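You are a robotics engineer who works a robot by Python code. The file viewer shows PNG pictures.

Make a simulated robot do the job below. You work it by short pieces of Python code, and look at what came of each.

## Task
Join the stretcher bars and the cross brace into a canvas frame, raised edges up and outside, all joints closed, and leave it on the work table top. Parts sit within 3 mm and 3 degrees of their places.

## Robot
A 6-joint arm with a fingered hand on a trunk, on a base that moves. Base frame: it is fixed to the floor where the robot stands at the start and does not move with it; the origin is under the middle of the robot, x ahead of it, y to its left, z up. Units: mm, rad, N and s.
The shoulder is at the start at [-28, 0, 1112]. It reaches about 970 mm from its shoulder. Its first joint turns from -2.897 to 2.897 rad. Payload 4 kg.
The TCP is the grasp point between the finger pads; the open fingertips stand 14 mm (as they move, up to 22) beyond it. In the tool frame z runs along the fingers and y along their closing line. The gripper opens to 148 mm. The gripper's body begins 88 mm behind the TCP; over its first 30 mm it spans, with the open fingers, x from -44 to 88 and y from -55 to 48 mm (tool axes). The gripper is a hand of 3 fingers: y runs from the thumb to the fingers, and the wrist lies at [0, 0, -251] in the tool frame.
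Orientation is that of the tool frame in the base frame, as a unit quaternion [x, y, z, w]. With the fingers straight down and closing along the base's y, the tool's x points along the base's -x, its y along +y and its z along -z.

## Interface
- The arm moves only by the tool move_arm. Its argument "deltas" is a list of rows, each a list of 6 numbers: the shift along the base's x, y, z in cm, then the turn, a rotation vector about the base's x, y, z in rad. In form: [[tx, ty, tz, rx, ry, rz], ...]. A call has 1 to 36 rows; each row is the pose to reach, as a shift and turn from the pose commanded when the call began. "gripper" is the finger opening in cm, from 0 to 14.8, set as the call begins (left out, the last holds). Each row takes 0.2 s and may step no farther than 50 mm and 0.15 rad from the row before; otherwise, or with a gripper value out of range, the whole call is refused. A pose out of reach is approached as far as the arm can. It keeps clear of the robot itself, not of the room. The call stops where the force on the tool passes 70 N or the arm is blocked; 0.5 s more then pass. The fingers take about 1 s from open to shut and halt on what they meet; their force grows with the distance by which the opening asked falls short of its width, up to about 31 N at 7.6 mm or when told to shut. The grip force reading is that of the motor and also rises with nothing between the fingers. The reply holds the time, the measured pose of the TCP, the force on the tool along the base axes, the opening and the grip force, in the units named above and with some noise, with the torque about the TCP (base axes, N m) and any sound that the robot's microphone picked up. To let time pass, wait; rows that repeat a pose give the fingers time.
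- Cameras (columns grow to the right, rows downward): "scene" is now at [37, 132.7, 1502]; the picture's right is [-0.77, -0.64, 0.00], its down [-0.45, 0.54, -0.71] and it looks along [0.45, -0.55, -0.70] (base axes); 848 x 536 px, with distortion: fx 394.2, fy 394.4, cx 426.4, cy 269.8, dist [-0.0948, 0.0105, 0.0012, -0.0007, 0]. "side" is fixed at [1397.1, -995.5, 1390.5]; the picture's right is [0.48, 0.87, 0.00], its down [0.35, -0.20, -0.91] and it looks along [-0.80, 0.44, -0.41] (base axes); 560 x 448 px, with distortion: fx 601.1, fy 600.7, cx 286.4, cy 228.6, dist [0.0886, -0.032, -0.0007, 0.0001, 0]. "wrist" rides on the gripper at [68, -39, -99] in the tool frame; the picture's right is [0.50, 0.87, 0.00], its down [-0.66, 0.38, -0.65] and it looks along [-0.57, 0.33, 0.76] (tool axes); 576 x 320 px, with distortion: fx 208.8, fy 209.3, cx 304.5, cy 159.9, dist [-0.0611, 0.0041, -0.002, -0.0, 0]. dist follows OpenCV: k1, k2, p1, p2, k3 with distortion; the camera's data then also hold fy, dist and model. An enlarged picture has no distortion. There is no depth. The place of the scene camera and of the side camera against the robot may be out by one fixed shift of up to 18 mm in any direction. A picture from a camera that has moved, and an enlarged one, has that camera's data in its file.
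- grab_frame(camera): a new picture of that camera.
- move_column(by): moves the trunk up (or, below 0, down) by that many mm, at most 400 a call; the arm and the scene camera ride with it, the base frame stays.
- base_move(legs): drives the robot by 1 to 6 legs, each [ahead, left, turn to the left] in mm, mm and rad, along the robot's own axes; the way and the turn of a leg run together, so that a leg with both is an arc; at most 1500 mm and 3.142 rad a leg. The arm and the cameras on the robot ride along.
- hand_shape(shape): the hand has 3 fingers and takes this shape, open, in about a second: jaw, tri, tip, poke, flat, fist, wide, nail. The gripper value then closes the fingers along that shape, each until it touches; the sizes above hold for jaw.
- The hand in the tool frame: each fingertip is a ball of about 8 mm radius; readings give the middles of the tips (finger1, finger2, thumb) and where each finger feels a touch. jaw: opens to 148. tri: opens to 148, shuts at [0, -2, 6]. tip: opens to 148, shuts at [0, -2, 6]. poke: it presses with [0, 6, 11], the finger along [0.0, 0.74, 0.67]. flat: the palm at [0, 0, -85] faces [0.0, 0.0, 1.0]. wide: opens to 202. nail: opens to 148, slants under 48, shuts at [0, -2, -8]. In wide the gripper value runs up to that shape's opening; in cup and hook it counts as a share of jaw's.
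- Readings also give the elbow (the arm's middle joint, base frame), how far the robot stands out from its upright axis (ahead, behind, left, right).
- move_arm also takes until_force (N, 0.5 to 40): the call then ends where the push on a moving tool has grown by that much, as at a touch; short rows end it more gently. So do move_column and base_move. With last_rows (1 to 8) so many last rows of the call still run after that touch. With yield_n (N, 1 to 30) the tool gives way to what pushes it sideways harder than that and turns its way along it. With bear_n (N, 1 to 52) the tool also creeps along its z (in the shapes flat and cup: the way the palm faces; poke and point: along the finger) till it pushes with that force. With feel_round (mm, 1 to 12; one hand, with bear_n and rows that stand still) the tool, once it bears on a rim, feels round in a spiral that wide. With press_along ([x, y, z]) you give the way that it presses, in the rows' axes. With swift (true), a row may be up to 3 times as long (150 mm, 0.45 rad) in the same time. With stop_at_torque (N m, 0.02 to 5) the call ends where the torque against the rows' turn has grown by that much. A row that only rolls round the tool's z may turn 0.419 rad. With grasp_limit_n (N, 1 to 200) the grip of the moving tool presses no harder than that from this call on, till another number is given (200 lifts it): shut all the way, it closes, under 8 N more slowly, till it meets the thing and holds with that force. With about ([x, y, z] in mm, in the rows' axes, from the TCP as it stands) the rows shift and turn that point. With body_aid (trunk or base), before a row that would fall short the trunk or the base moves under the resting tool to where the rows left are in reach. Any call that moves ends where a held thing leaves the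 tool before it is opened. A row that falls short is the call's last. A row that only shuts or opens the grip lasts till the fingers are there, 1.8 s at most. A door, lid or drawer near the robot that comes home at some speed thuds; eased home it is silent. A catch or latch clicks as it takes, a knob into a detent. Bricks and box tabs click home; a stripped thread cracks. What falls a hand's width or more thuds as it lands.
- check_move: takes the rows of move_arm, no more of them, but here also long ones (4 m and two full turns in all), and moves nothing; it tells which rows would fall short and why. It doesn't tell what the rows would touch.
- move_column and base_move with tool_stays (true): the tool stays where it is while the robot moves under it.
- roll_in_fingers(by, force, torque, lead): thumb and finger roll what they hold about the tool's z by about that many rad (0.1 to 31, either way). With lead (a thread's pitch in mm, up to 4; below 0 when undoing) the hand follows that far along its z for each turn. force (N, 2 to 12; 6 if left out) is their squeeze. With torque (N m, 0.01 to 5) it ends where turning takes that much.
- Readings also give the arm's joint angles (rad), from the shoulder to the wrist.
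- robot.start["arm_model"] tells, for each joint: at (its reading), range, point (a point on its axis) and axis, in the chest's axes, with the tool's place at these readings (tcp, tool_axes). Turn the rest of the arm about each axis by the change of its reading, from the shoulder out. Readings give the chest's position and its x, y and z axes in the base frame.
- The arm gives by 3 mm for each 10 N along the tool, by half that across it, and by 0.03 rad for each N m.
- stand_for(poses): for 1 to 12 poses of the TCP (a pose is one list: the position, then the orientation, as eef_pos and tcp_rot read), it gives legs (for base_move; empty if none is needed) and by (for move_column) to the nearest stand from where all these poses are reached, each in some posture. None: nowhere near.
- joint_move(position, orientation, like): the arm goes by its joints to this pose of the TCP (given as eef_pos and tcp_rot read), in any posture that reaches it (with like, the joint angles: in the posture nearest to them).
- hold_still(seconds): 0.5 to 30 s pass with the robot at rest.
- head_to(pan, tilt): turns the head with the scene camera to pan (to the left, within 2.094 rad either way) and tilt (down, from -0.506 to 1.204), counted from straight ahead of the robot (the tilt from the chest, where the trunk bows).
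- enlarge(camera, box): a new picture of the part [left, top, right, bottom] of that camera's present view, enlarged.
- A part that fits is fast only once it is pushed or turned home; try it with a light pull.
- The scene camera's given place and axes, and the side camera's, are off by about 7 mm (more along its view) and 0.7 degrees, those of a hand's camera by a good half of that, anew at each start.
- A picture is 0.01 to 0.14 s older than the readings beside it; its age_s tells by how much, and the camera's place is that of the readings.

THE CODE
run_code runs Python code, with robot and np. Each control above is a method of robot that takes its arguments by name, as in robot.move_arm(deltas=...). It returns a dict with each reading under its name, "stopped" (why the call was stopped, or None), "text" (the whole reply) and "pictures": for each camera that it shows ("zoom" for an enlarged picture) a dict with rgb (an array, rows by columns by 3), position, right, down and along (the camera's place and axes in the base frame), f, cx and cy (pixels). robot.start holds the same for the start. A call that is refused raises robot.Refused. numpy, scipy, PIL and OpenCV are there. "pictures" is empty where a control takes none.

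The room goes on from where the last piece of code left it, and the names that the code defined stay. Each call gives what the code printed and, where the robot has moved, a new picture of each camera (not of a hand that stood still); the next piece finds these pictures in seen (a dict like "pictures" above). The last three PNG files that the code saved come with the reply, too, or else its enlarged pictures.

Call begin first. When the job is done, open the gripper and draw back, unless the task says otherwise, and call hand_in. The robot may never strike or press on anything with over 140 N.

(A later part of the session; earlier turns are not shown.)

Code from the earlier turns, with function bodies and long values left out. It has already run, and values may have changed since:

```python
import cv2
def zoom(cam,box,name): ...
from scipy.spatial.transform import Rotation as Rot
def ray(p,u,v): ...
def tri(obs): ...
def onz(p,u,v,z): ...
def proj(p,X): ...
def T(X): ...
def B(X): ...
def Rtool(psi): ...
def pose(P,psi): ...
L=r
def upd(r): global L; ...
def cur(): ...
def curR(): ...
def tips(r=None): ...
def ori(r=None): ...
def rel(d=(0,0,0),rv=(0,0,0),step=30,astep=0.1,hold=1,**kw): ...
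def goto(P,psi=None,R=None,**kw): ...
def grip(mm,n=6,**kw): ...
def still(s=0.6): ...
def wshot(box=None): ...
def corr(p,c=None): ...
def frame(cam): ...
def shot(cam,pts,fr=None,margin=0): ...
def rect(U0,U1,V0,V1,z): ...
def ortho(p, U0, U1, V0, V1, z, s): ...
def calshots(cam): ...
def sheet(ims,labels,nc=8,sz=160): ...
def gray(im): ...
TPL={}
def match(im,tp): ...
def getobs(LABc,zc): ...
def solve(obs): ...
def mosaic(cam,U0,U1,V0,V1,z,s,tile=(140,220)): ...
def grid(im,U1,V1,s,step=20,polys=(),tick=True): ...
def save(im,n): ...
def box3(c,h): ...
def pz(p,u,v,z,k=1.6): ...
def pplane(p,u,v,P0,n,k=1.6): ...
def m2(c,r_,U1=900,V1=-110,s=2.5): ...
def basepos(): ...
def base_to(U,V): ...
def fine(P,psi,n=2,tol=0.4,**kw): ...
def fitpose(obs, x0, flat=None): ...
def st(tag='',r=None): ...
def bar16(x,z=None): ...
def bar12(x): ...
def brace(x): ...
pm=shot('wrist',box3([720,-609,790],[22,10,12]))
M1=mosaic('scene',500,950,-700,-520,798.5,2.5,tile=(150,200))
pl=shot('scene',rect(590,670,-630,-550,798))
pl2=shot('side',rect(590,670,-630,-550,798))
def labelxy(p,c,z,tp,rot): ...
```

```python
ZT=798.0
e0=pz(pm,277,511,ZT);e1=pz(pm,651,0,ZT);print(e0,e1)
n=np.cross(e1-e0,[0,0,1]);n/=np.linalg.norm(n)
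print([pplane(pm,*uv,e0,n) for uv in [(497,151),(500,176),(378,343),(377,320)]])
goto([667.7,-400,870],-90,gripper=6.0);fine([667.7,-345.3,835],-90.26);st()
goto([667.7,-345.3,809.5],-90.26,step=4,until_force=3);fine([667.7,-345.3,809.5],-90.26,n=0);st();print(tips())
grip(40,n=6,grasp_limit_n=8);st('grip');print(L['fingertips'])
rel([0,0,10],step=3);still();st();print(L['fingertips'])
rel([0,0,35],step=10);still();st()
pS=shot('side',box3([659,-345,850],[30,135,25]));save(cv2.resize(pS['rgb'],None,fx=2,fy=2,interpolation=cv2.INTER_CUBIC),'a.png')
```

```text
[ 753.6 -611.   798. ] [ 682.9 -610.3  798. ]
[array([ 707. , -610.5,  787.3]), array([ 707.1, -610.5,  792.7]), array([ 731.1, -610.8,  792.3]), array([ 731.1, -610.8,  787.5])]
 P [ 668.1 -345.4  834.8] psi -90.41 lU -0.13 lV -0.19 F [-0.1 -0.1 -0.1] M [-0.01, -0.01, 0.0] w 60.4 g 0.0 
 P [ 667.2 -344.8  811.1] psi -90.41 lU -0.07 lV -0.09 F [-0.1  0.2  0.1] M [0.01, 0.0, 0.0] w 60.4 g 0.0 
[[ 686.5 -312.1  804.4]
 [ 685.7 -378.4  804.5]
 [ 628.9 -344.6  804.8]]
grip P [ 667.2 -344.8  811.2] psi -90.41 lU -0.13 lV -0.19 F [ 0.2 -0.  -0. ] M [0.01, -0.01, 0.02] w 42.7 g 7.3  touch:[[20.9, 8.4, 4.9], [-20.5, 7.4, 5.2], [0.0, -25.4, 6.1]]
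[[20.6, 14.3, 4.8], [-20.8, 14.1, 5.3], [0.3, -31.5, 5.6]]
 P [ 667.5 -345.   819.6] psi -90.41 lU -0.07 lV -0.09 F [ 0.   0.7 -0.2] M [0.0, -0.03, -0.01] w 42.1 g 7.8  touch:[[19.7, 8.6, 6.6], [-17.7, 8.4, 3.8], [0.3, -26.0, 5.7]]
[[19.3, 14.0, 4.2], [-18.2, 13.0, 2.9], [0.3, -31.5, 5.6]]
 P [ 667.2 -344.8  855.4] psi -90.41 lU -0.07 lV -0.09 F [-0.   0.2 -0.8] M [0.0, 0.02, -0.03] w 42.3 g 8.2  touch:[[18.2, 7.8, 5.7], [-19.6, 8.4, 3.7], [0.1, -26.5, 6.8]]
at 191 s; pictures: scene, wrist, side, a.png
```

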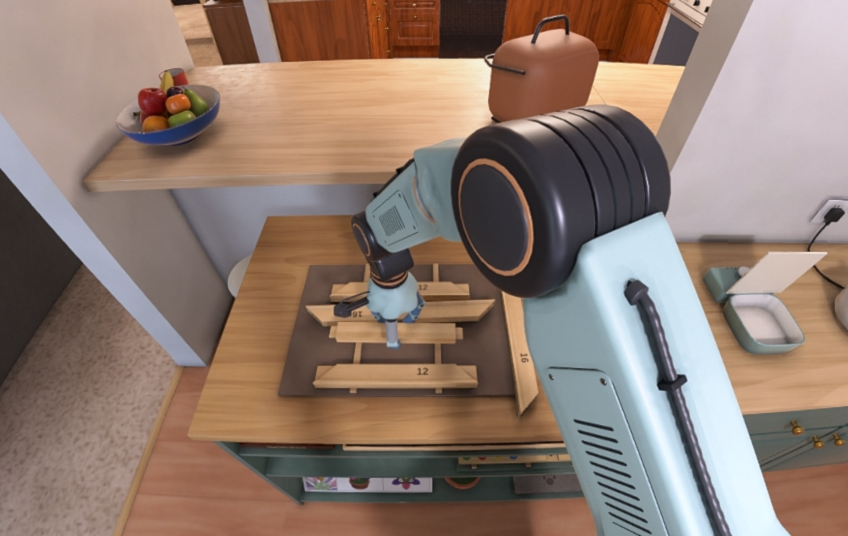

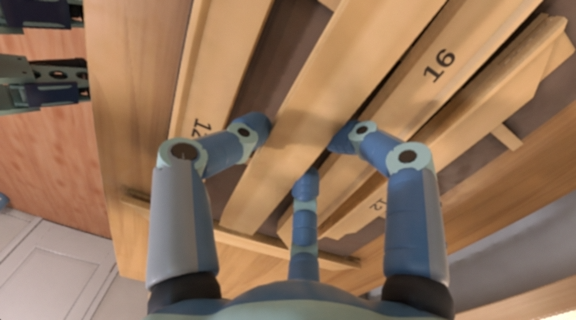

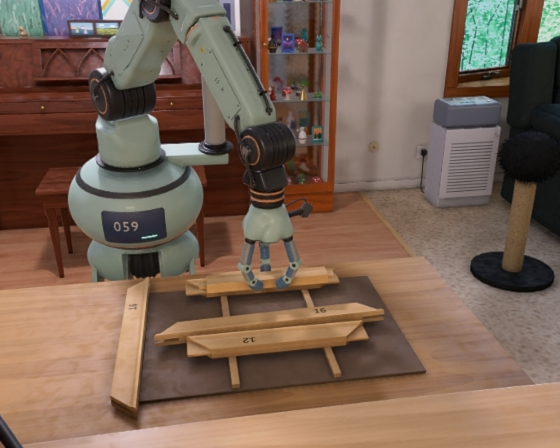

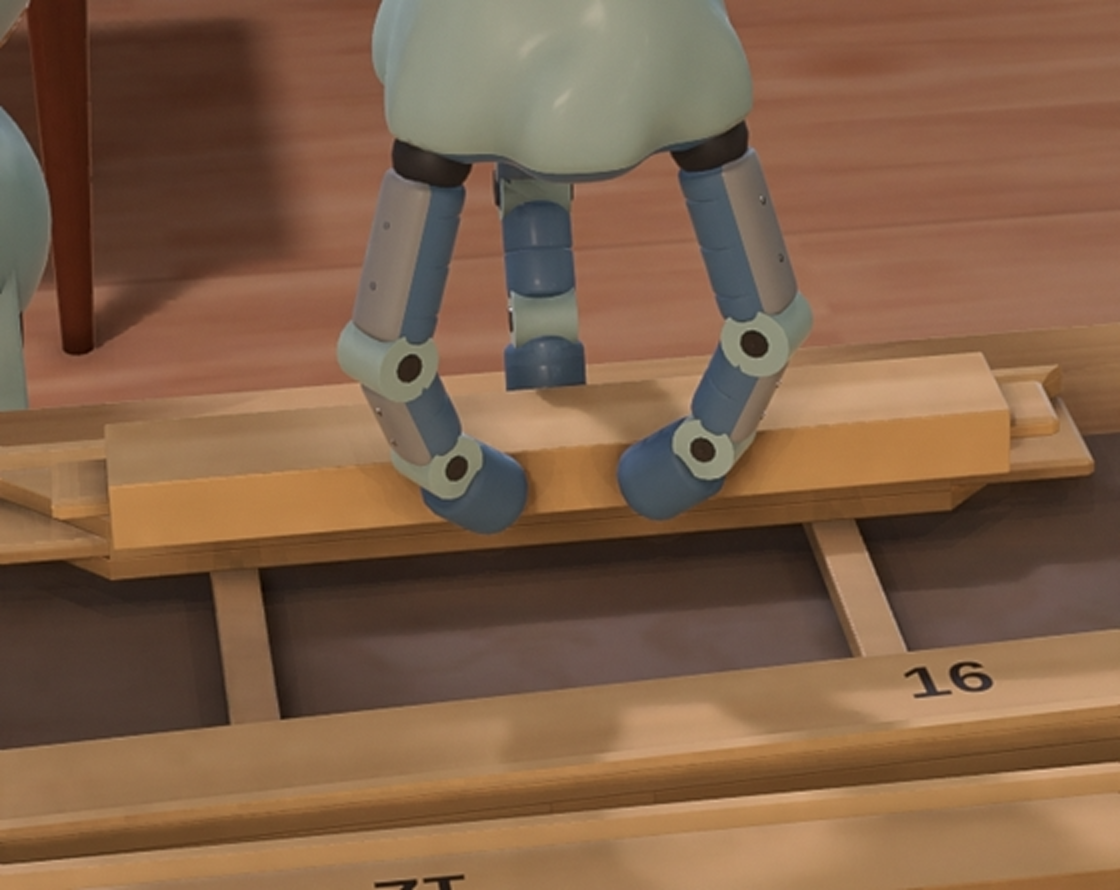

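```python
goto([700,-550,870],-90.3,step=25);goto([728,-746,860],-90.3,step=25);fine([728,-745,815],-90.3,step=10);st()
for z in (802,799,797,796):
    rel([0,0,z-cur()[2]],step=1.5,until_force=2,hold=3);st()
    if L['stopped'] or T(L.get('mean force',L['ft_force']))[2]>0.3: break
M1=mosaic('scene',670,770,-880,-570,798,4,tile=(100,160))
save(grid(M1,770,-570,4,step=10,polys=[bar16(np.array([720,-589.3,-0.26]))]),'a.png')
```

```text
P [ 728.6 -744.3  817.6] psi -90.41 lU -0.13 lV -0.19 F [-0.5  0.5 -0.6] M [0.01, 0.03, 0.0] w 42.2 g 7.9  touch:[[19.0, 8.7, 5.4], [-17.7, 9.3, 4.2], [-0.3, -24.6, 6.1]]
 P [ 728.8 -746.   800.7] psi -90.41 lU -0.13 lV -0.19 F [ 0.3 -0.  -0.8] M [-0.04, -0.04, -0.01] w 42.1 g 8.2  touch:[[18.7, 9.1, 4.4], [-17.8, 6.8, 4.4], [0.5, -24.3, 6.2]]
 P [ 729.6 -746.4  800.9] psi -90.41 lU -0.13 lV -0.19 F [-0.2  0.  -0.5] M [0.01, -0.01, 0.01] w 42.1 g 8.2  touch:[[18.2, 8.7, 4.3], [-18.5, 8.0, 4.1], [0.2, -25.0, 5.7]]
 P [ 729.2 -745.6  796.5] psi -90.41 lU -0.13 lV -0.19 F [-0.1  0.  -0.1] M [0.03, 0.02, 0.0] w 42.1 g 8.2  touch:[[18.2, 8.7, 6.6], [-17.9, 7.7, 4.5], [-0.2, -24.9, 6.3]]
 P [ 729.3 -746.   796.2] psi -90.41 lU -0.13 lV -0.19 F [0.3 0.9 1.1] M [0.01, 0.03, -0.02] w 41.9 g 8.1 STOP stopped in row 3: the force on the tool changed by as much a touch:[[18.7, 8.9, 5.5], [-17.7, 8.0, 4.8], [0.1, -25.3, 5.6]]
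at 205 s; pictures: scene, wrist, side, a.png
```

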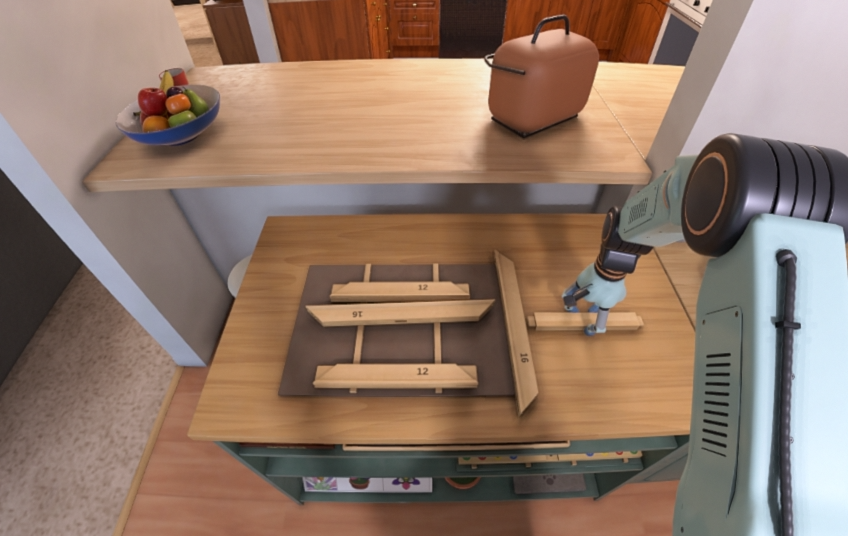

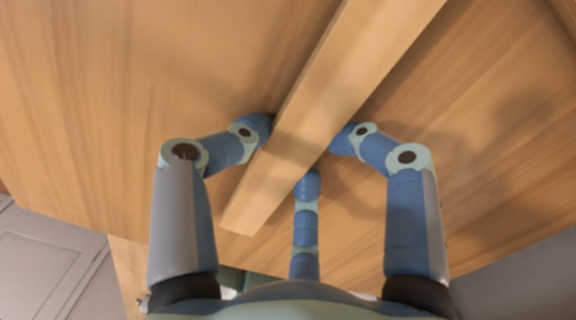

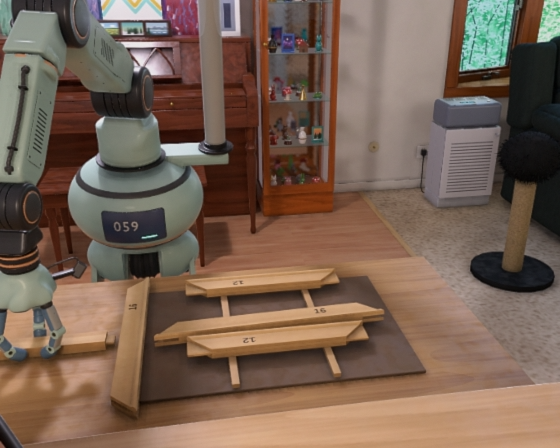

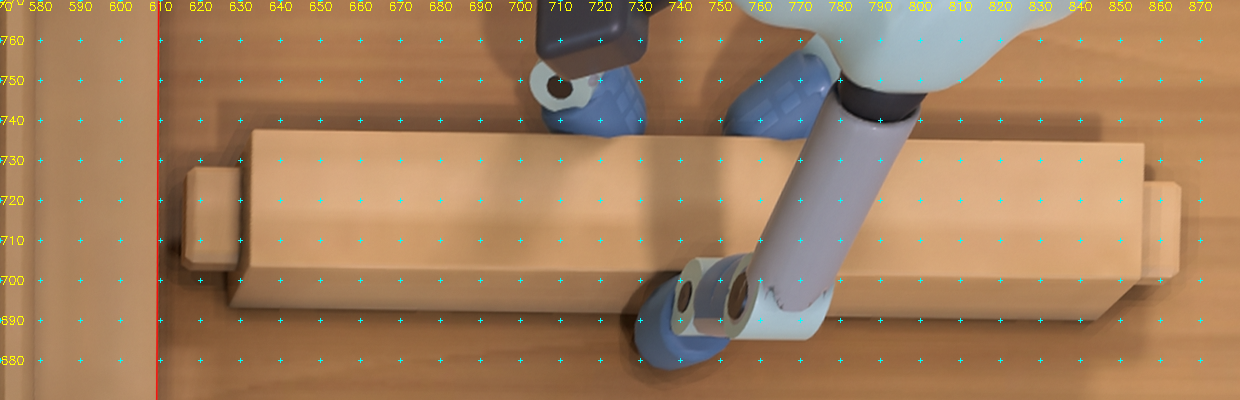

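```python
rel([0,5,0.3],rv=[0,0,np.radians(0.5)],step=1.5,until_force=3,hold=3);st()
def look(U0,U1,V0,V1,s=4,step=10,polys=(),name='a.png',z=798,cam='scene',tile=(100,160),tick=True):
    im=mosaic(cam,U0,U1,V0,V1,z,s,tile=tile);save(grid(im,U1,V1,s,step=step,polys=polys,tick=tick),name);return im
A16=np.array([720,-589.3,-0.26])
im=look(670,770,-880,-570,polys=[bar16(A16),brace(np.array([719.4,-739.5,89.74]))])
```

```text
P [ 727.8 -740.   797.3] psi -89.84 lU -0.07 lV -0.09 F [ 0.3 -0.2  0.2] M [-0.02, 0.02, -0.01] w 41.9 g 8.2  touch:[[19.7, 9.1, 5.5], [-18.4, 8.5, 4.2], [-0.3, -24.8, 5.8]]
at 206 s; pictures: scene, wrist, side, a.png
```

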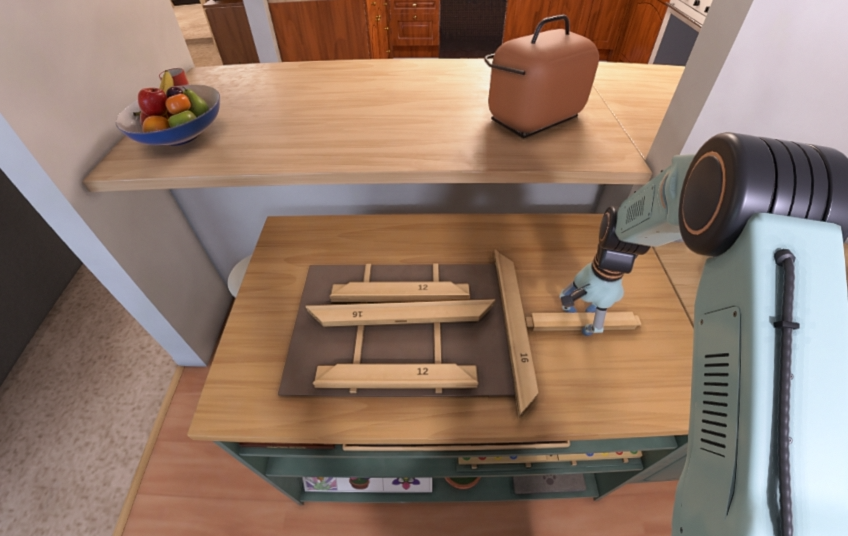

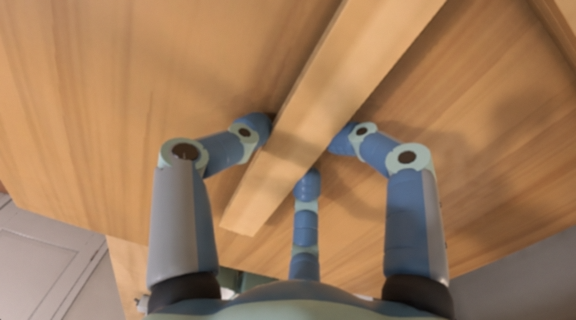

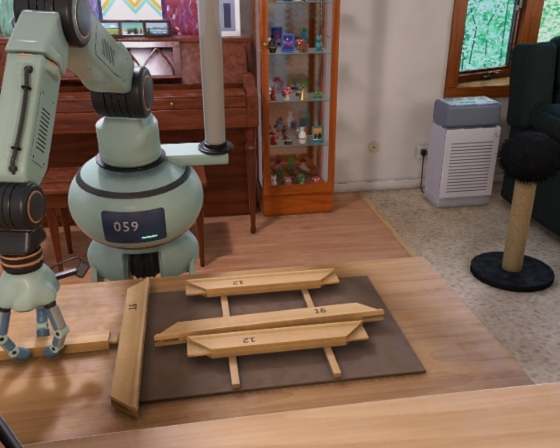

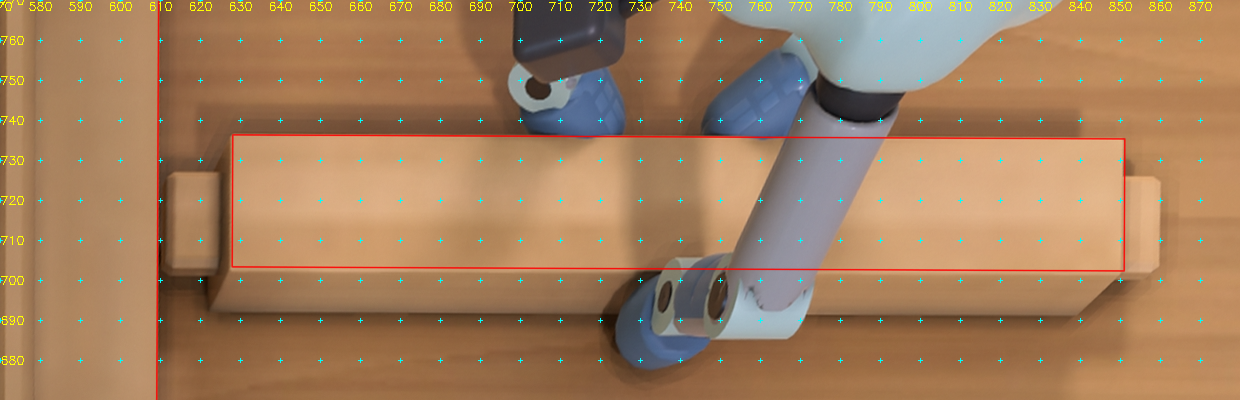

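```python
for i in range(7):
    rel([0,3,-0.1],step=1,until_force=3,hold=3);st()
    if L['stopped'] or abs(T(L.get('mean force',L['ft_force']))[1])>3: break
print(L['text'])
im=look(670,770,-880,-570,polys=[bar16(A16)])
```

```text
P [ 728.9 -736.5  796.2] psi -90.00 lU -0.07 lV -0.09 F [-0.   0.5  0.3] M [0.03, 0.0, 0.01] w 41.9 g 8.2  touch:[[18.8, 9.1, 5.7], [-17.7, 7.7, 4.0], [0.3, -24.5, 5.1]]
 P [ 728.8 -735.2  795.2] psi -89.84 lU -0.07 lV -0.09 F [-0.  -0.1  0.1] M [0.02, -0.0, 0.03] w 42.0 g 7.5  touch:[[18.5, 8.5, 3.7], [-18.3, 8.4, 3.9], [-0.2, -25.0, 6.3]]
 P [ 728.  -732.5  796.6] psi -89.84 lU -0.07 lV -0.09 F [ 0.2 -0.6 -0.1] M [-0.03, 0.06, -0.01] w 42.2 g 8.1  touch:[[17.6, 9.5, 3.9], [-17.4, 9.1, 2.7], [-0.2, -26.1, 6.3]]
 P [ 727.9 -729.6  795.8] psi -90.00 lU -0.07 lV -0.09 F [ 0.1 -0.1  0.1] M [-0.06, 0.01, -0.02] w 42.3 g 8.6  touch:[[18.4, 8.8, 4.4], [-18.8, 8.8, 3.5], [-0.5, -25.1, 5.6]]
 P [ 728.3 -727.   796.9] psi -90.00 lU -0.07 lV -0.09 F [ 0.2 -0.7  0.1] M [-0.02, 0.05, -0.02] w 42.9 g 7.6  touch:[[18.1, 8.8, 4.0], [-18.1, 9.0, 3.3], [0.0, -25.2, 6.4]]
 P [ 729.3 -722.1  796.1] psi -90.00 lU -0.07 lV -0.09 F [ 0.1 -0.8  0.2] M [-0.02, 0.03, -0.02] w 42.9 g 8.2  touch:[[17.6, 8.8, 4.4], [-17.5, 8.9, 2.7], [-0.3, -25.4, 6.2]]
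 P [ 728.4 -721.1  795. ] psi -89.84 lU -0.07 lV -0.09 F [-0.  -0.9 -0.6] M [0.0, 0.02, -0.01] w 42.9 g 7.6 STOP stopped in row 5: the force on the tool changed by as much a touch:[[18.2, 8.7, 4.7], [-17.7, 8.6, 2.4], [-0.2, -25.1, 6.1]]
clock: 218.1
eef_pos: [445.3, -923.2, 795.0]
tcp_rot: [0.816, 0.578, -0.001, 0.0]
ft_force: [-0.3, -0.8, -0.6]
wrist_torque: [0.01, 0.02, -0.01]
width: 42.9
grip_force: 7.6
shape: jaw
fingertips: [[17.8, 14.7, 3.2], [-17.6, 14.1, 3.2], [0.3, -31.5, 5.6]]
touch: [[18.2, 8.7, 4.7], [-17.7, 8.6, 2.4], [-0.2, -25.1, 6.1]]
joint angles: [0.187, 0.801, 0.0, 1.56, 0.037, 0.642, -0.218]
elbow: [247.7, -798.0, 1301.9]
joints allow a turn about the tool's z of: [3.142, -2.793]
trunk travel left (down, up): [-263.0, 54.0]
robot x, y, heading: [-12.4, -647.8, -0.344]
stands out: [578.0, 286.0, 334.0, 260.0]
chest position: [-67.3, -628.7, 1116.1]
chest axes: [[0.9321, -0.3325, -0.1439], [0.336, 0.9419, 0.0001], [0.1355, -0.0485, 0.9896]]
head pan, tilt: [0.002, 0.85]
stopped in row 5: the force on the tool changed by as much as was asked; the commanded pose now lies on the row's line, as far along as the tool got
at 218 s; pictures: scene, wrist, side, a.png
```

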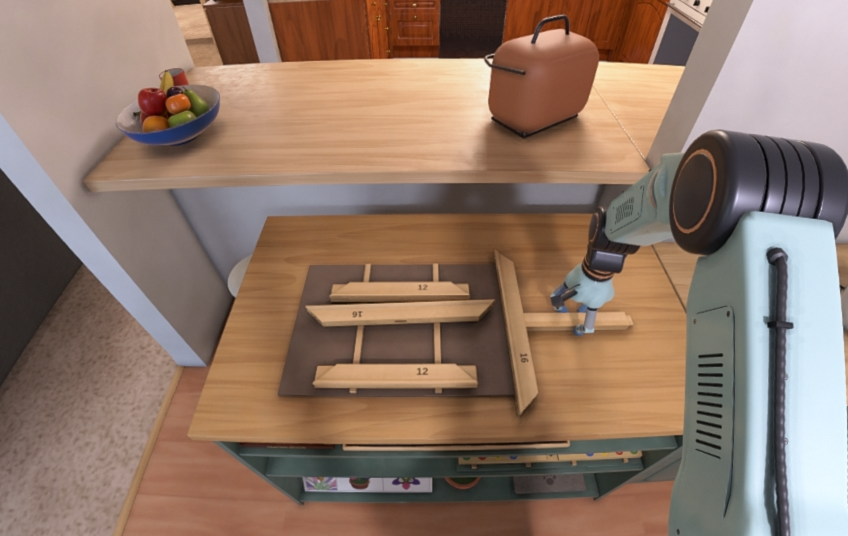

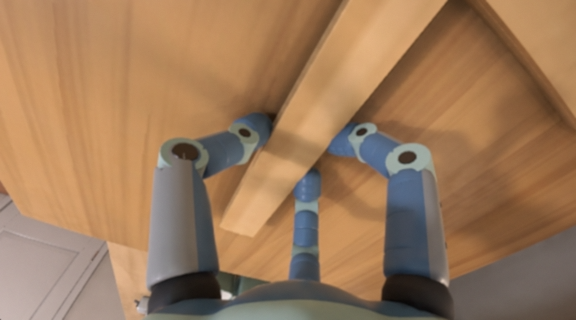

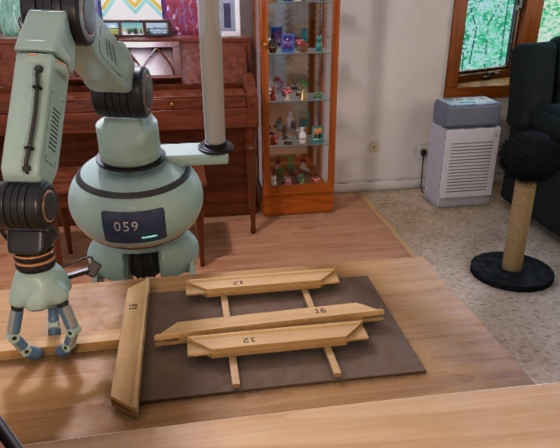

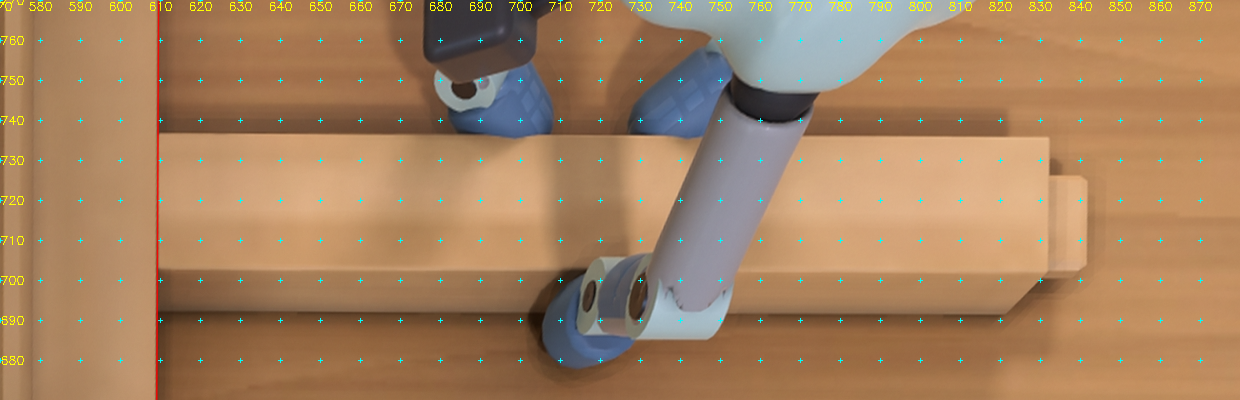

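```python
for i in range(3):
    rel([0,0.8,0],step=0.4,until_force=6,hold=3);st()
    if abs(T(L.get('mean force',L['ft_force']))[1])>6 or L['stopped']: break
im=look(670,770,-880,-550,polys=[bar16(A16)],name='a.png')
rel([0,-5,0],step=0.7,until_force=4,hold=3);st()
im=look(670,770,-880,-550,polys=[bar16(A16)],name='b.png')
```

```text
P [ 728.4 -720.9  795. ] psi -89.84 lU -0.13 lV -0.19 F [-0.1 -2.5 -0.1] M [-0.02, 0.03, 0.03] w 42.4 g 7.8  touch:[[17.5, 8.7, 5.7], [-18.3, 9.1, 4.0], [0.2, -25.0, 5.8]]
 P [ 728.  -720.3  795.1] psi -89.84 lU -0.13 lV -0.19 F [-0.2 -4.2 -0.1] M [-0.03, 0.04, 0.04] w 42.4 g 7.8  touch:[[18.9, 8.9, 4.9], [-18.3, 9.2, 3.8], [-0.5, -25.3, 6.0]]
 P [ 728.  -720.3  795.1] psi -89.84 lU -0.13 lV -0.19 F [-0.1 -3.8 -0.1] M [-0.04, 0.05, 0.03] w 42.4 g 8.5  touch:[[18.3, 8.8, 4.7], [-17.6, 9.4, 3.6], [0.9, -23.8, 6.2]]
 P [ 728.9 -723.5  797. ] psi -89.84 lU -0.07 lV -0.09 F [-0.3  0.  -0.5] M [0.01, 0.03, 0.04] w 42.4 g 7.4  touch:[[17.6, 9.5, 4.0], [-18.0, 8.4, 3.9], [0.8, -24.8, 6.0]]
at 224 s; pictures: scene, wrist, side, a.png, b.png
```

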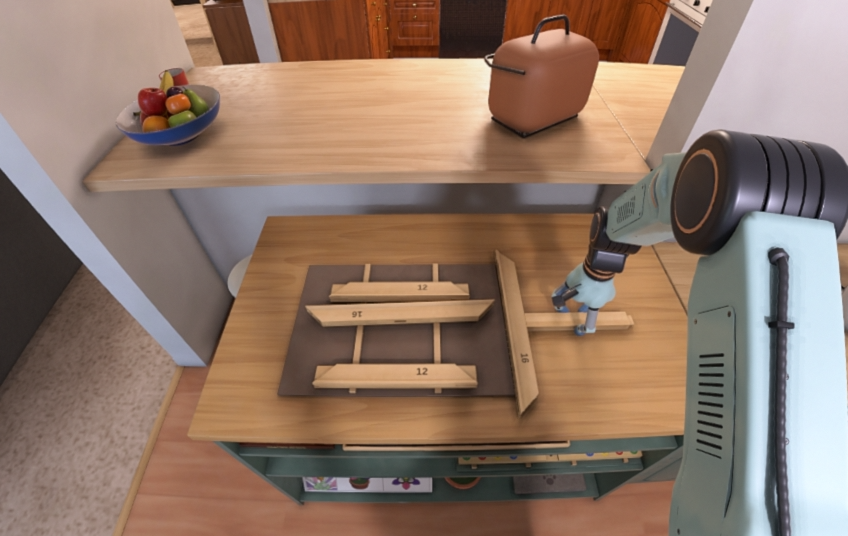

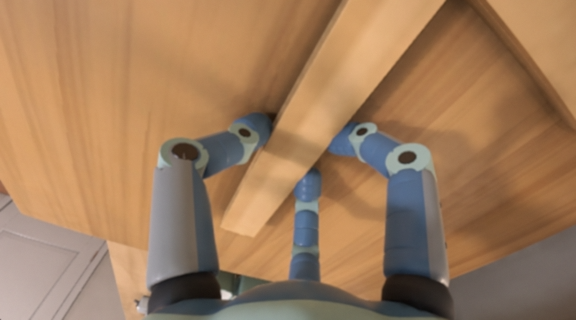

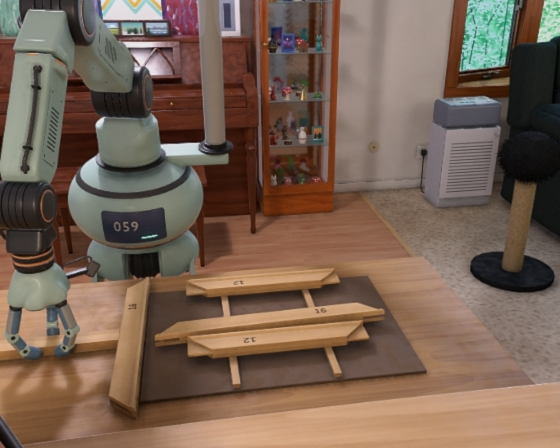

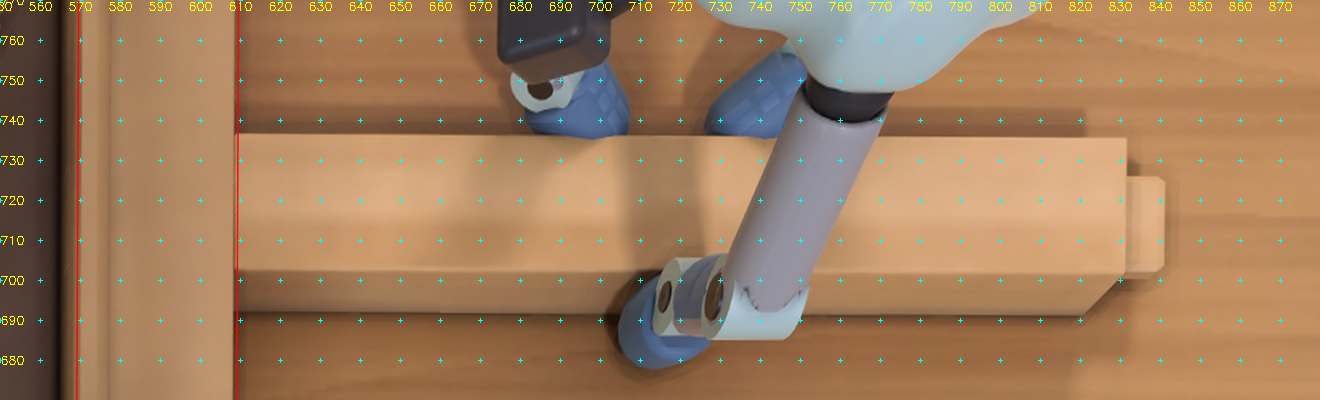

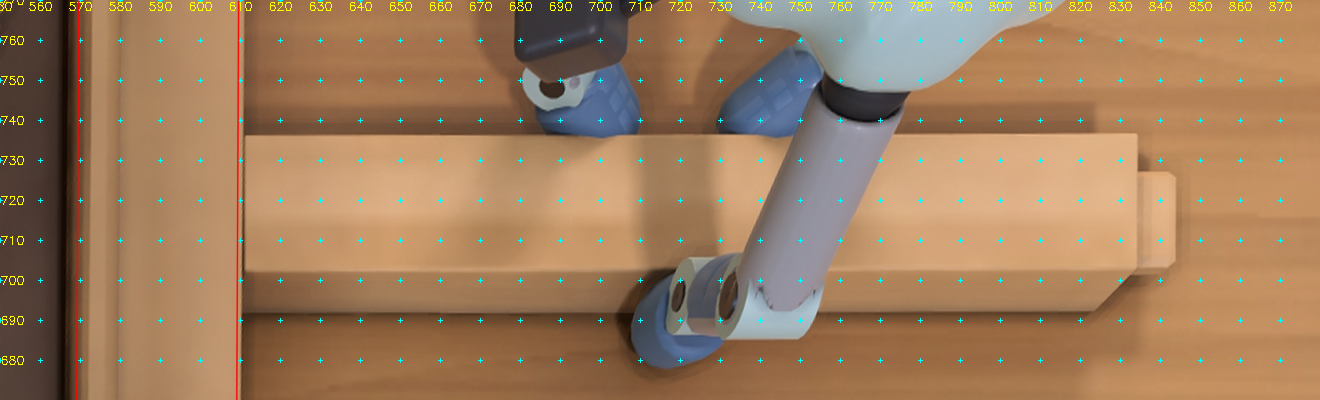

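```python
def FV(): return T(L.get('mean force',L['ft_force']))
for i in range(6):
    rel([0,0.9,0],step=0.5,hold=3);st()
    if FV()[1]<-2: break
rel([0,-0.5,0],hold=2);grip(60,n=5);st();rel([0,0,50],step=12)
goto([700,-820,890],-90,gripper=6.8);still()
im=look(500,950,-880,-180,s=1.8,step=20,tile=(150,240),polys=[bar16(A16)])
im2=look(550,640,-520,-170,s=3.5,z=811.3,name='b.png')
```

```text
P [ 727.7 -723.4  796.5] psi -89.84 lU -0.07 lV -0.09 F [-0.1 -0.3 -0.4] M [0.01, 0.0, 0.03] w 42.4 g 8.6  touch:[[17.0, 8.4, 4.2], [-18.3, 9.0, 3.9], [-0.1, -25.5, 6.1]]
 P [ 727.7 -723.4  796.5] psi -89.84 lU -0.07 lV -0.09 F [ 0.1 -0.6 -0.4] M [0.01, 0.0, 0.01] w 42.4 g 8.2  touch:[[18.6, 8.8, 3.9], [-18.1, 8.9, 3.7], [-0.1, -25.2, 5.5]]
 P [ 727.9 -721.2  794.9] psi -89.84 lU -0.07 lV -0.09 F [-0.4 -0.2 -0.7] M [-0.0, 0.01, 0.0] w 42.4 g 7.9  touch:[[17.9, 8.4, 3.7], [-18.4, 9.4, 3.2], [-0.6, -25.5, 6.5]]
 P [ 728.5 -720.5  795.5] psi -89.84 lU -0.07 lV -0.09 F [-0.3 -1.8 -0.4] M [-0.02, 0.02, 0.01] w 42.4 g 8.2  touch:[[18.3, 9.1, 4.1], [-18.3, 9.3, 3.3], [0.0, -25.1, 5.3]]
 P [ 728.3 -720.3  795.5] psi -89.84 lU -0.13 lV -0.19 F [-0.6 -3.  -0.2] M [-0.01, 0.04, 0.05] w 42.4 g 7.5  touch:[[18.1, 9.3, 3.5], [-18.0, 8.7, 4.2], [0.2, -24.9, 6.4]]
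 P [ 728.4 -720.3  795.5] psi -90.00 lU -0.07 lV -0.09 F [-0.2 -0.3  0. ] M [-0.01, 0.02, -0.02] w 60.0 g 0.0
at 236 s; pictures: scene, wrist, side, a.png, b.png
```

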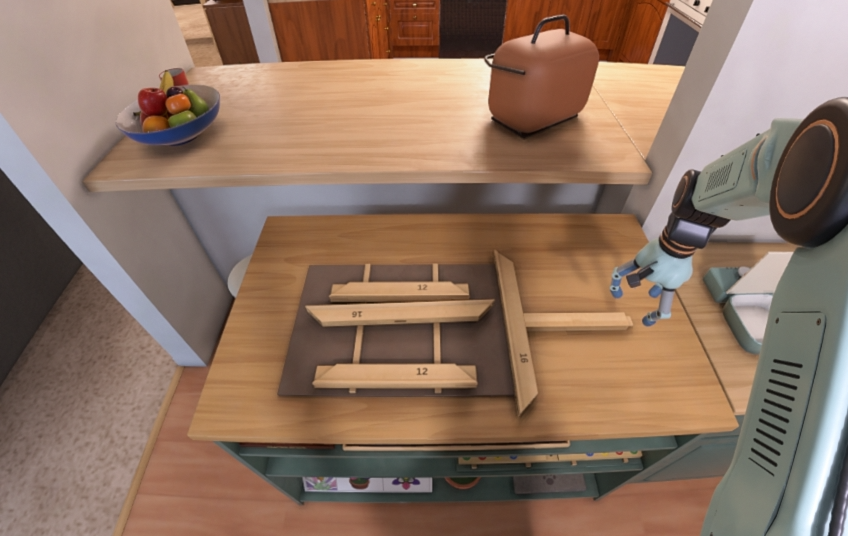

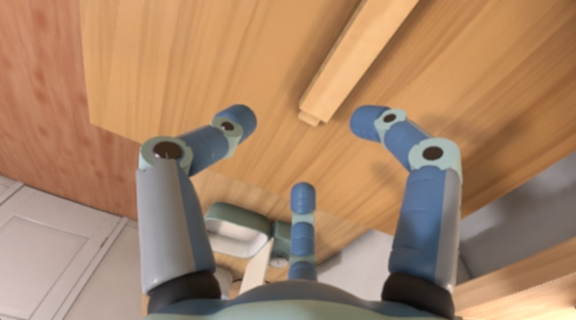

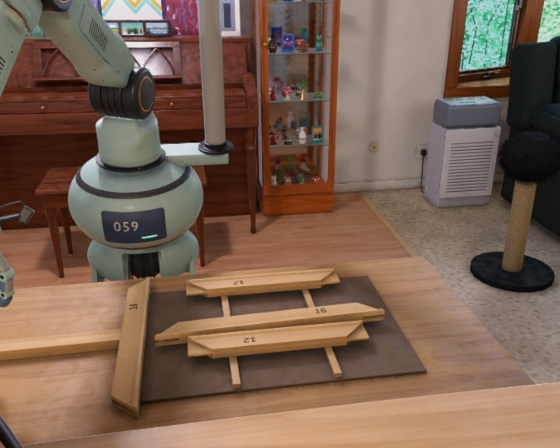

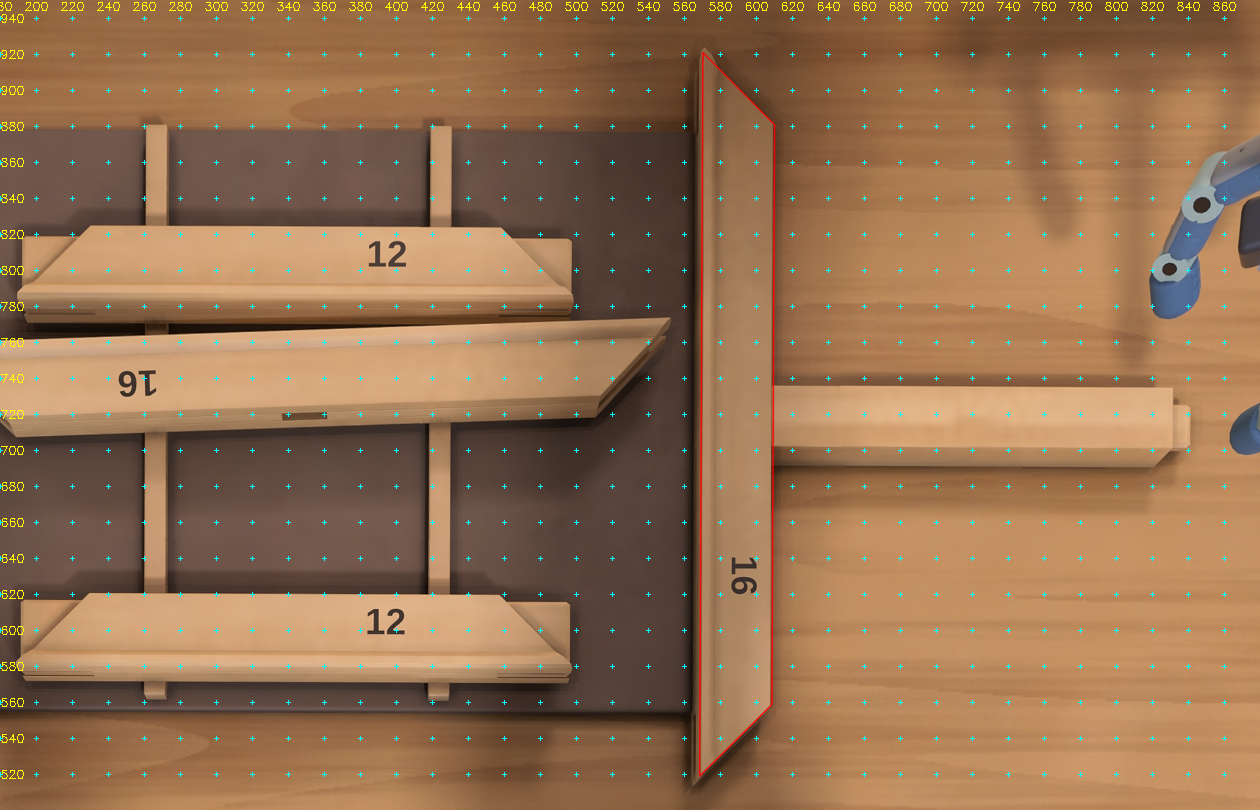

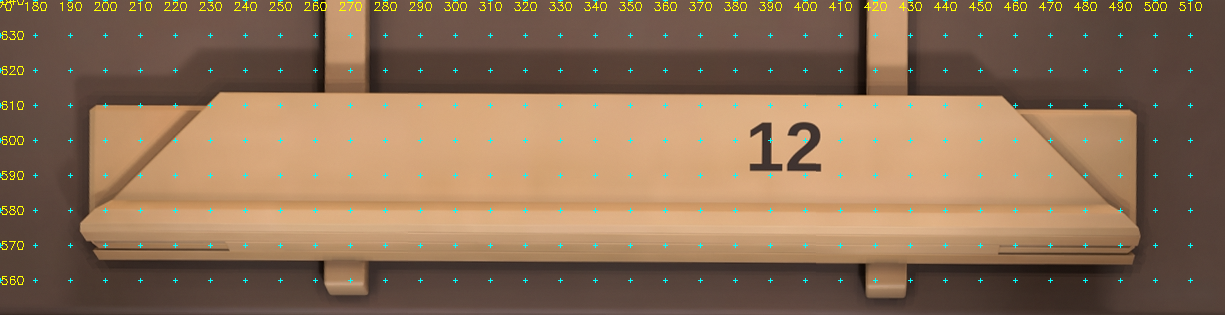

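```python
goto([602.8,-400,880],-90.26);goto([602.8,-344.5,835],-90.26,hold=2);st()
goto([602.8,-344.5,810],-90.26,step=4,until_force=3);st();print(tips())
grip(45,n=6,grasp_limit_n=9);st('grip');print(L['fingertips'])
rel([0,0,10],step=3);still();st()
rel([0,0,45],step=10);still();st();print(L['fingertips'])
pS=shot('side',box3([593,-345,860],[30,165,25]));save(cv2.resize(pS['rgb'],None,fx=2,fy=2,interpolation=cv2.INTER_CUBIC),'a.png')
```

```text
P [ 604.7 -344.9  834.6] psi -90.41 lU -0.09 lV 0.07 F [ 0.3  0.2 -0.1] M [-0.04, -0.04, -0.03] w 67.9 g 0.1 
 P [ 604.3 -344.3  809.1] psi -89.84 lU -0.16 lV -0.03 F [-0.4 -0.8 -0.5] M [-0.03, 0.02, 0.0] w 67.9 g 0.0 
[[ 625.4 -307.9  803.4]
 [ 625.1 -379.7  803.2]
 [ 561.8 -344.7  803. ]]
grip P [ 604.2 -344.4  809.2] psi -89.84 lU -0.16 lV -0.03 F [-0.1  0.   0.1] M [-0.02, -0.02, -0.01] w 49.8 g 9.0  touch:[[20.7, 8.5, 3.6], [-22.3, 8.9, 4.3], [0.3, -31.5, 5.2]]
[[21.3, 14.9, 4.8], [-22.6, 14.7, 3.5], [0.1, -37.3, 6.2]]
 P [ 603.7 -344.9  819.4] psi -89.84 lU -0.16 lV -0.03 F [ 0.3  0.1 -1. ] M [0.01, -0.05, -0.04] w 48.6 g 9.1  touch:[[22.4, 8.7, 5.3], [-21.5, 8.0, 4.6], [-0.3, -30.6, 6.3]]
 P [ 604.9 -345.5  865.4] psi -89.84 lU -0.16 lV -0.03 F [ 0.  -0.1 -0.9] M [-0.02, -0.02, -0.01] w 49.2 g 8.9  touch:[[22.0, 7.7, 5.4], [-21.6, 7.6, 5.6], [-0.2, -32.5, 5.9]]
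[[22.2, 14.4, 5.2], [-21.6, 14.1, 5.3], [-0.6, -37.0, 6.3]]
at 248 s; pictures: scene, wrist, side, a.png
```

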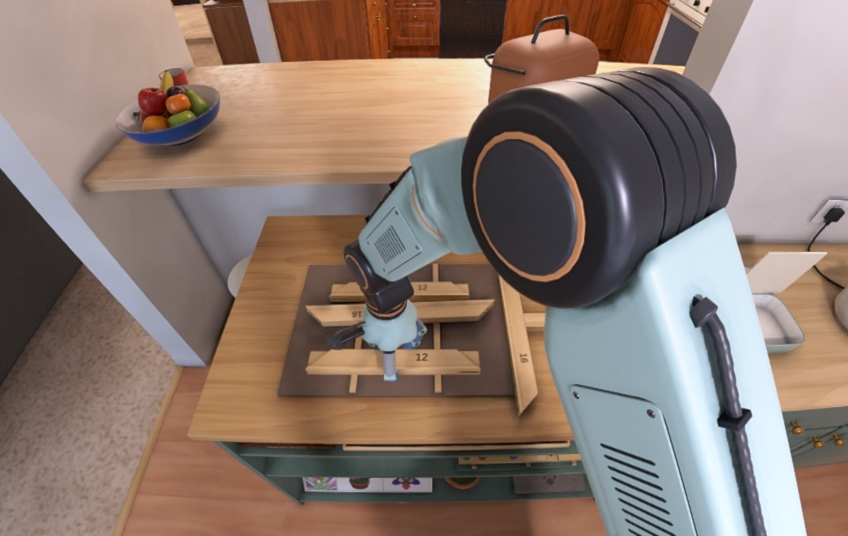

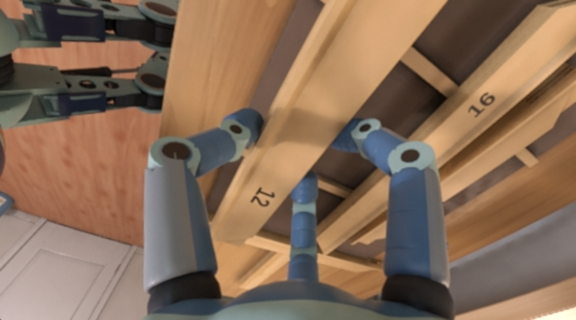

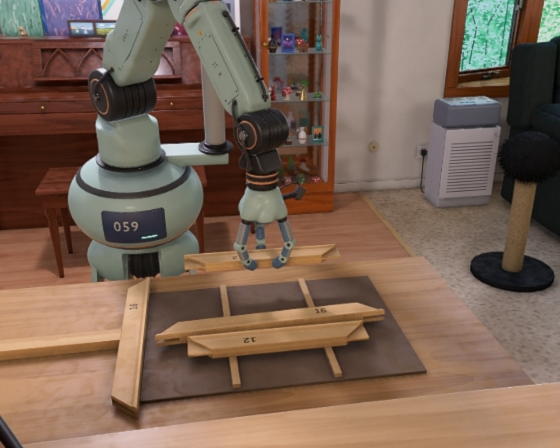

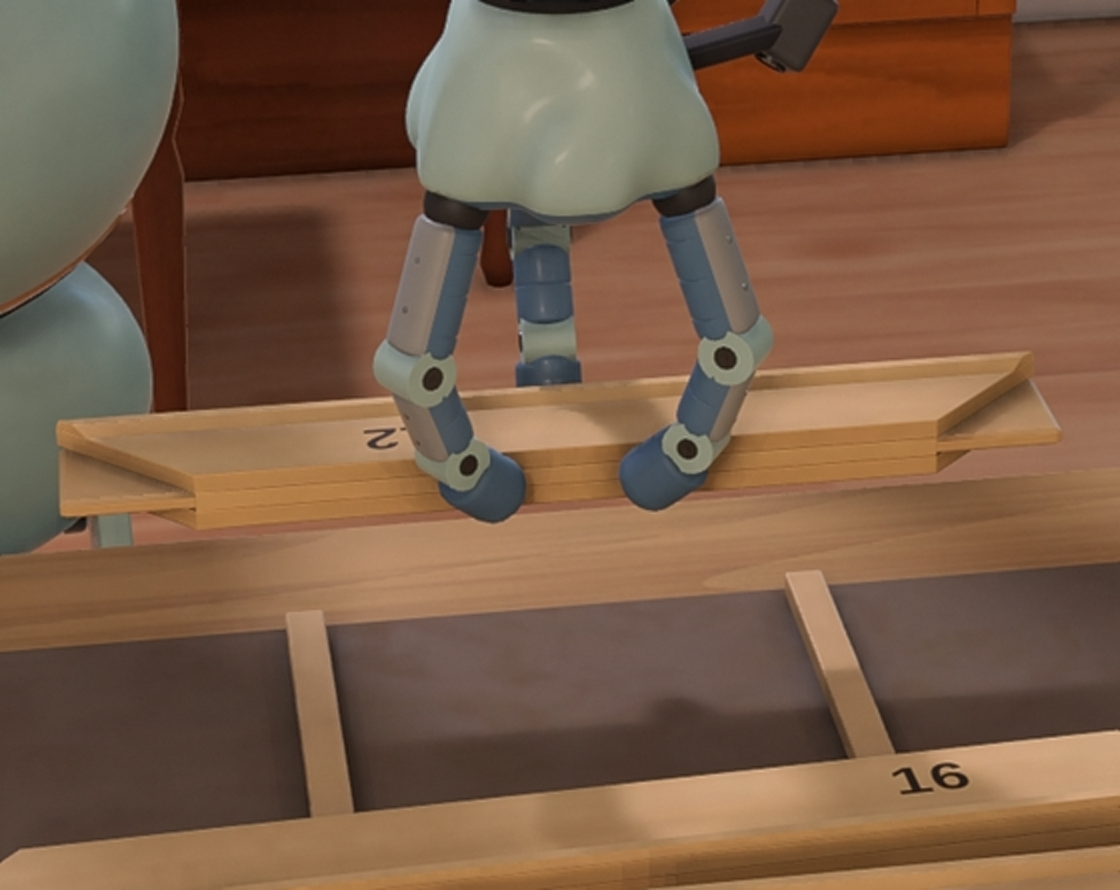

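```python
for P in ([546,-764,860],[546,-764,795],[550,-719,795]):
    print(robot.check_move(deltas=[list(B(np.array(P)-cur())/10)+[0,0,0]])['text'][:200])
goto([580,-600,865],-90.2,step=25);goto([546.5,-764,850],-90.2,step=25);goto([546.5,-764,812],-90.2,step=10,hold=2);st();print(L['joint angles'])
rel([0,0,801-cur()[2]],step=2,until_force=2,hold=3);st()
def settle(maxn=8,thr=0.1,d=1.0):
    for i in range(maxn):
        rel([0,0,-d],step=0.5,hold=3);st()
        if FV()[2]>thr: break
settle()
A16=np.array([720,-588.3,-0.26])
im=look(490,600,-930,-560,s=3.5,polys=[bar16(A16),bar12(np.array([535.4,-764,89.74]))])
```

```text
every row is in reach
fingertips at the last pose, as now bent (base frame): [[278.0, -886.0, 854.0], [264.0, -927.0, 854.0], [223.0, -889.0, 853.0]]
every row is in reach
fingertips at the last pose, as now bent (base frame): [[278.0, -886.0, 789.0], [264.0, -927.0, 789.0], [223.0, -889.0, 788.0]]
every row is in reach
fingertips at the last pose, as now bent (base frame): [[297.0, -844.0, 789.0], [282.0, -886.0, 789.0], [242.0, -848.0, 788.0]]
 P [ 548.4 -764.3  812.2] psi -90.57 lU 0.21 lV -0.29 F [ 0.3  0.2 -0.9] M [-0.01, -0.0, -0.03] w 49.2 g 9.4  touch:[[22.6, 9.0, 4.7], [-22.0, 7.9, 4.9], [0.5, -31.8, 6.3]]
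[0.377, 0.532, 0.0, 2.187, 0.175, 0.286, -0.532]
 P [ 546.9 -761.9  801.3] psi -90.57 lU 0.21 lV -0.29 F [ 0.   0.1 -0.7] M [0.01, -0.02, 0.01] w 49.2 g 9.2  touch:[[21.7, 8.9, 4.8], [-21.7, 8.9, 5.1], [-0.3, -31.1, 5.6]]
 P [ 548.7 -761.6  799.5] psi -90.57 lU 0.21 lV -0.29 F [ 0.1 -0.3 -1. ] M [-0.01, -0.0, 0.0] w 49.2 g 9.1  touch:[[21.8, 8.7, 5.4], [-21.4, 7.7, 5.3], [-0.8, -31.5, 6.2]]
 P [ 546.2 -762.4  799. ] psi -90.57 lU 0.21 lV -0.29 F [ 0.1 -0.1 -1.1] M [0.0, -0.03, 0.0] w 49.2 g 8.9  touch:[[21.6, 8.4, 5.0], [-22.5, 8.1, 5.0], [0.3, -32.5, 5.9]]
 P [ 547.2 -761.8  796.6] psi -90.57 lU 0.21 lV -0.29 F [-0.2 -0.2 -1.3] M [0.02, -0.0, -0.01] w 49.2 g 8.9  touch:[[22.4, 8.9, 4.7], [-21.8, 7.9, 4.8], [-0.1, -31.0, 5.9]]
 P [ 547.2 -761.8  796.3] psi -90.57 lU 0.21 lV -0.29 F [-0.2  0.  -1.1] M [0.01, -0.02, 0.01] w 49.2 g 9.3  touch:[[22.2, 9.2, 5.2], [-21.5, 8.1, 5.4], [0.0, -32.1, 5.6]]
 P [ 546.8 -761.1  796.3] psi -90.57 lU 0.05 lV -0.32 F [0.2 0.  0.5] M [-0.0, 0.03, -0.02] w 49.2 g 9.4  touch:[[23.0, 8.9, 4.4], [-22.9, 7.5, 5.3], [-0.1, -32.7, 5.9]]
at 262 s; pictures: scene, wrist, side, a.png
```

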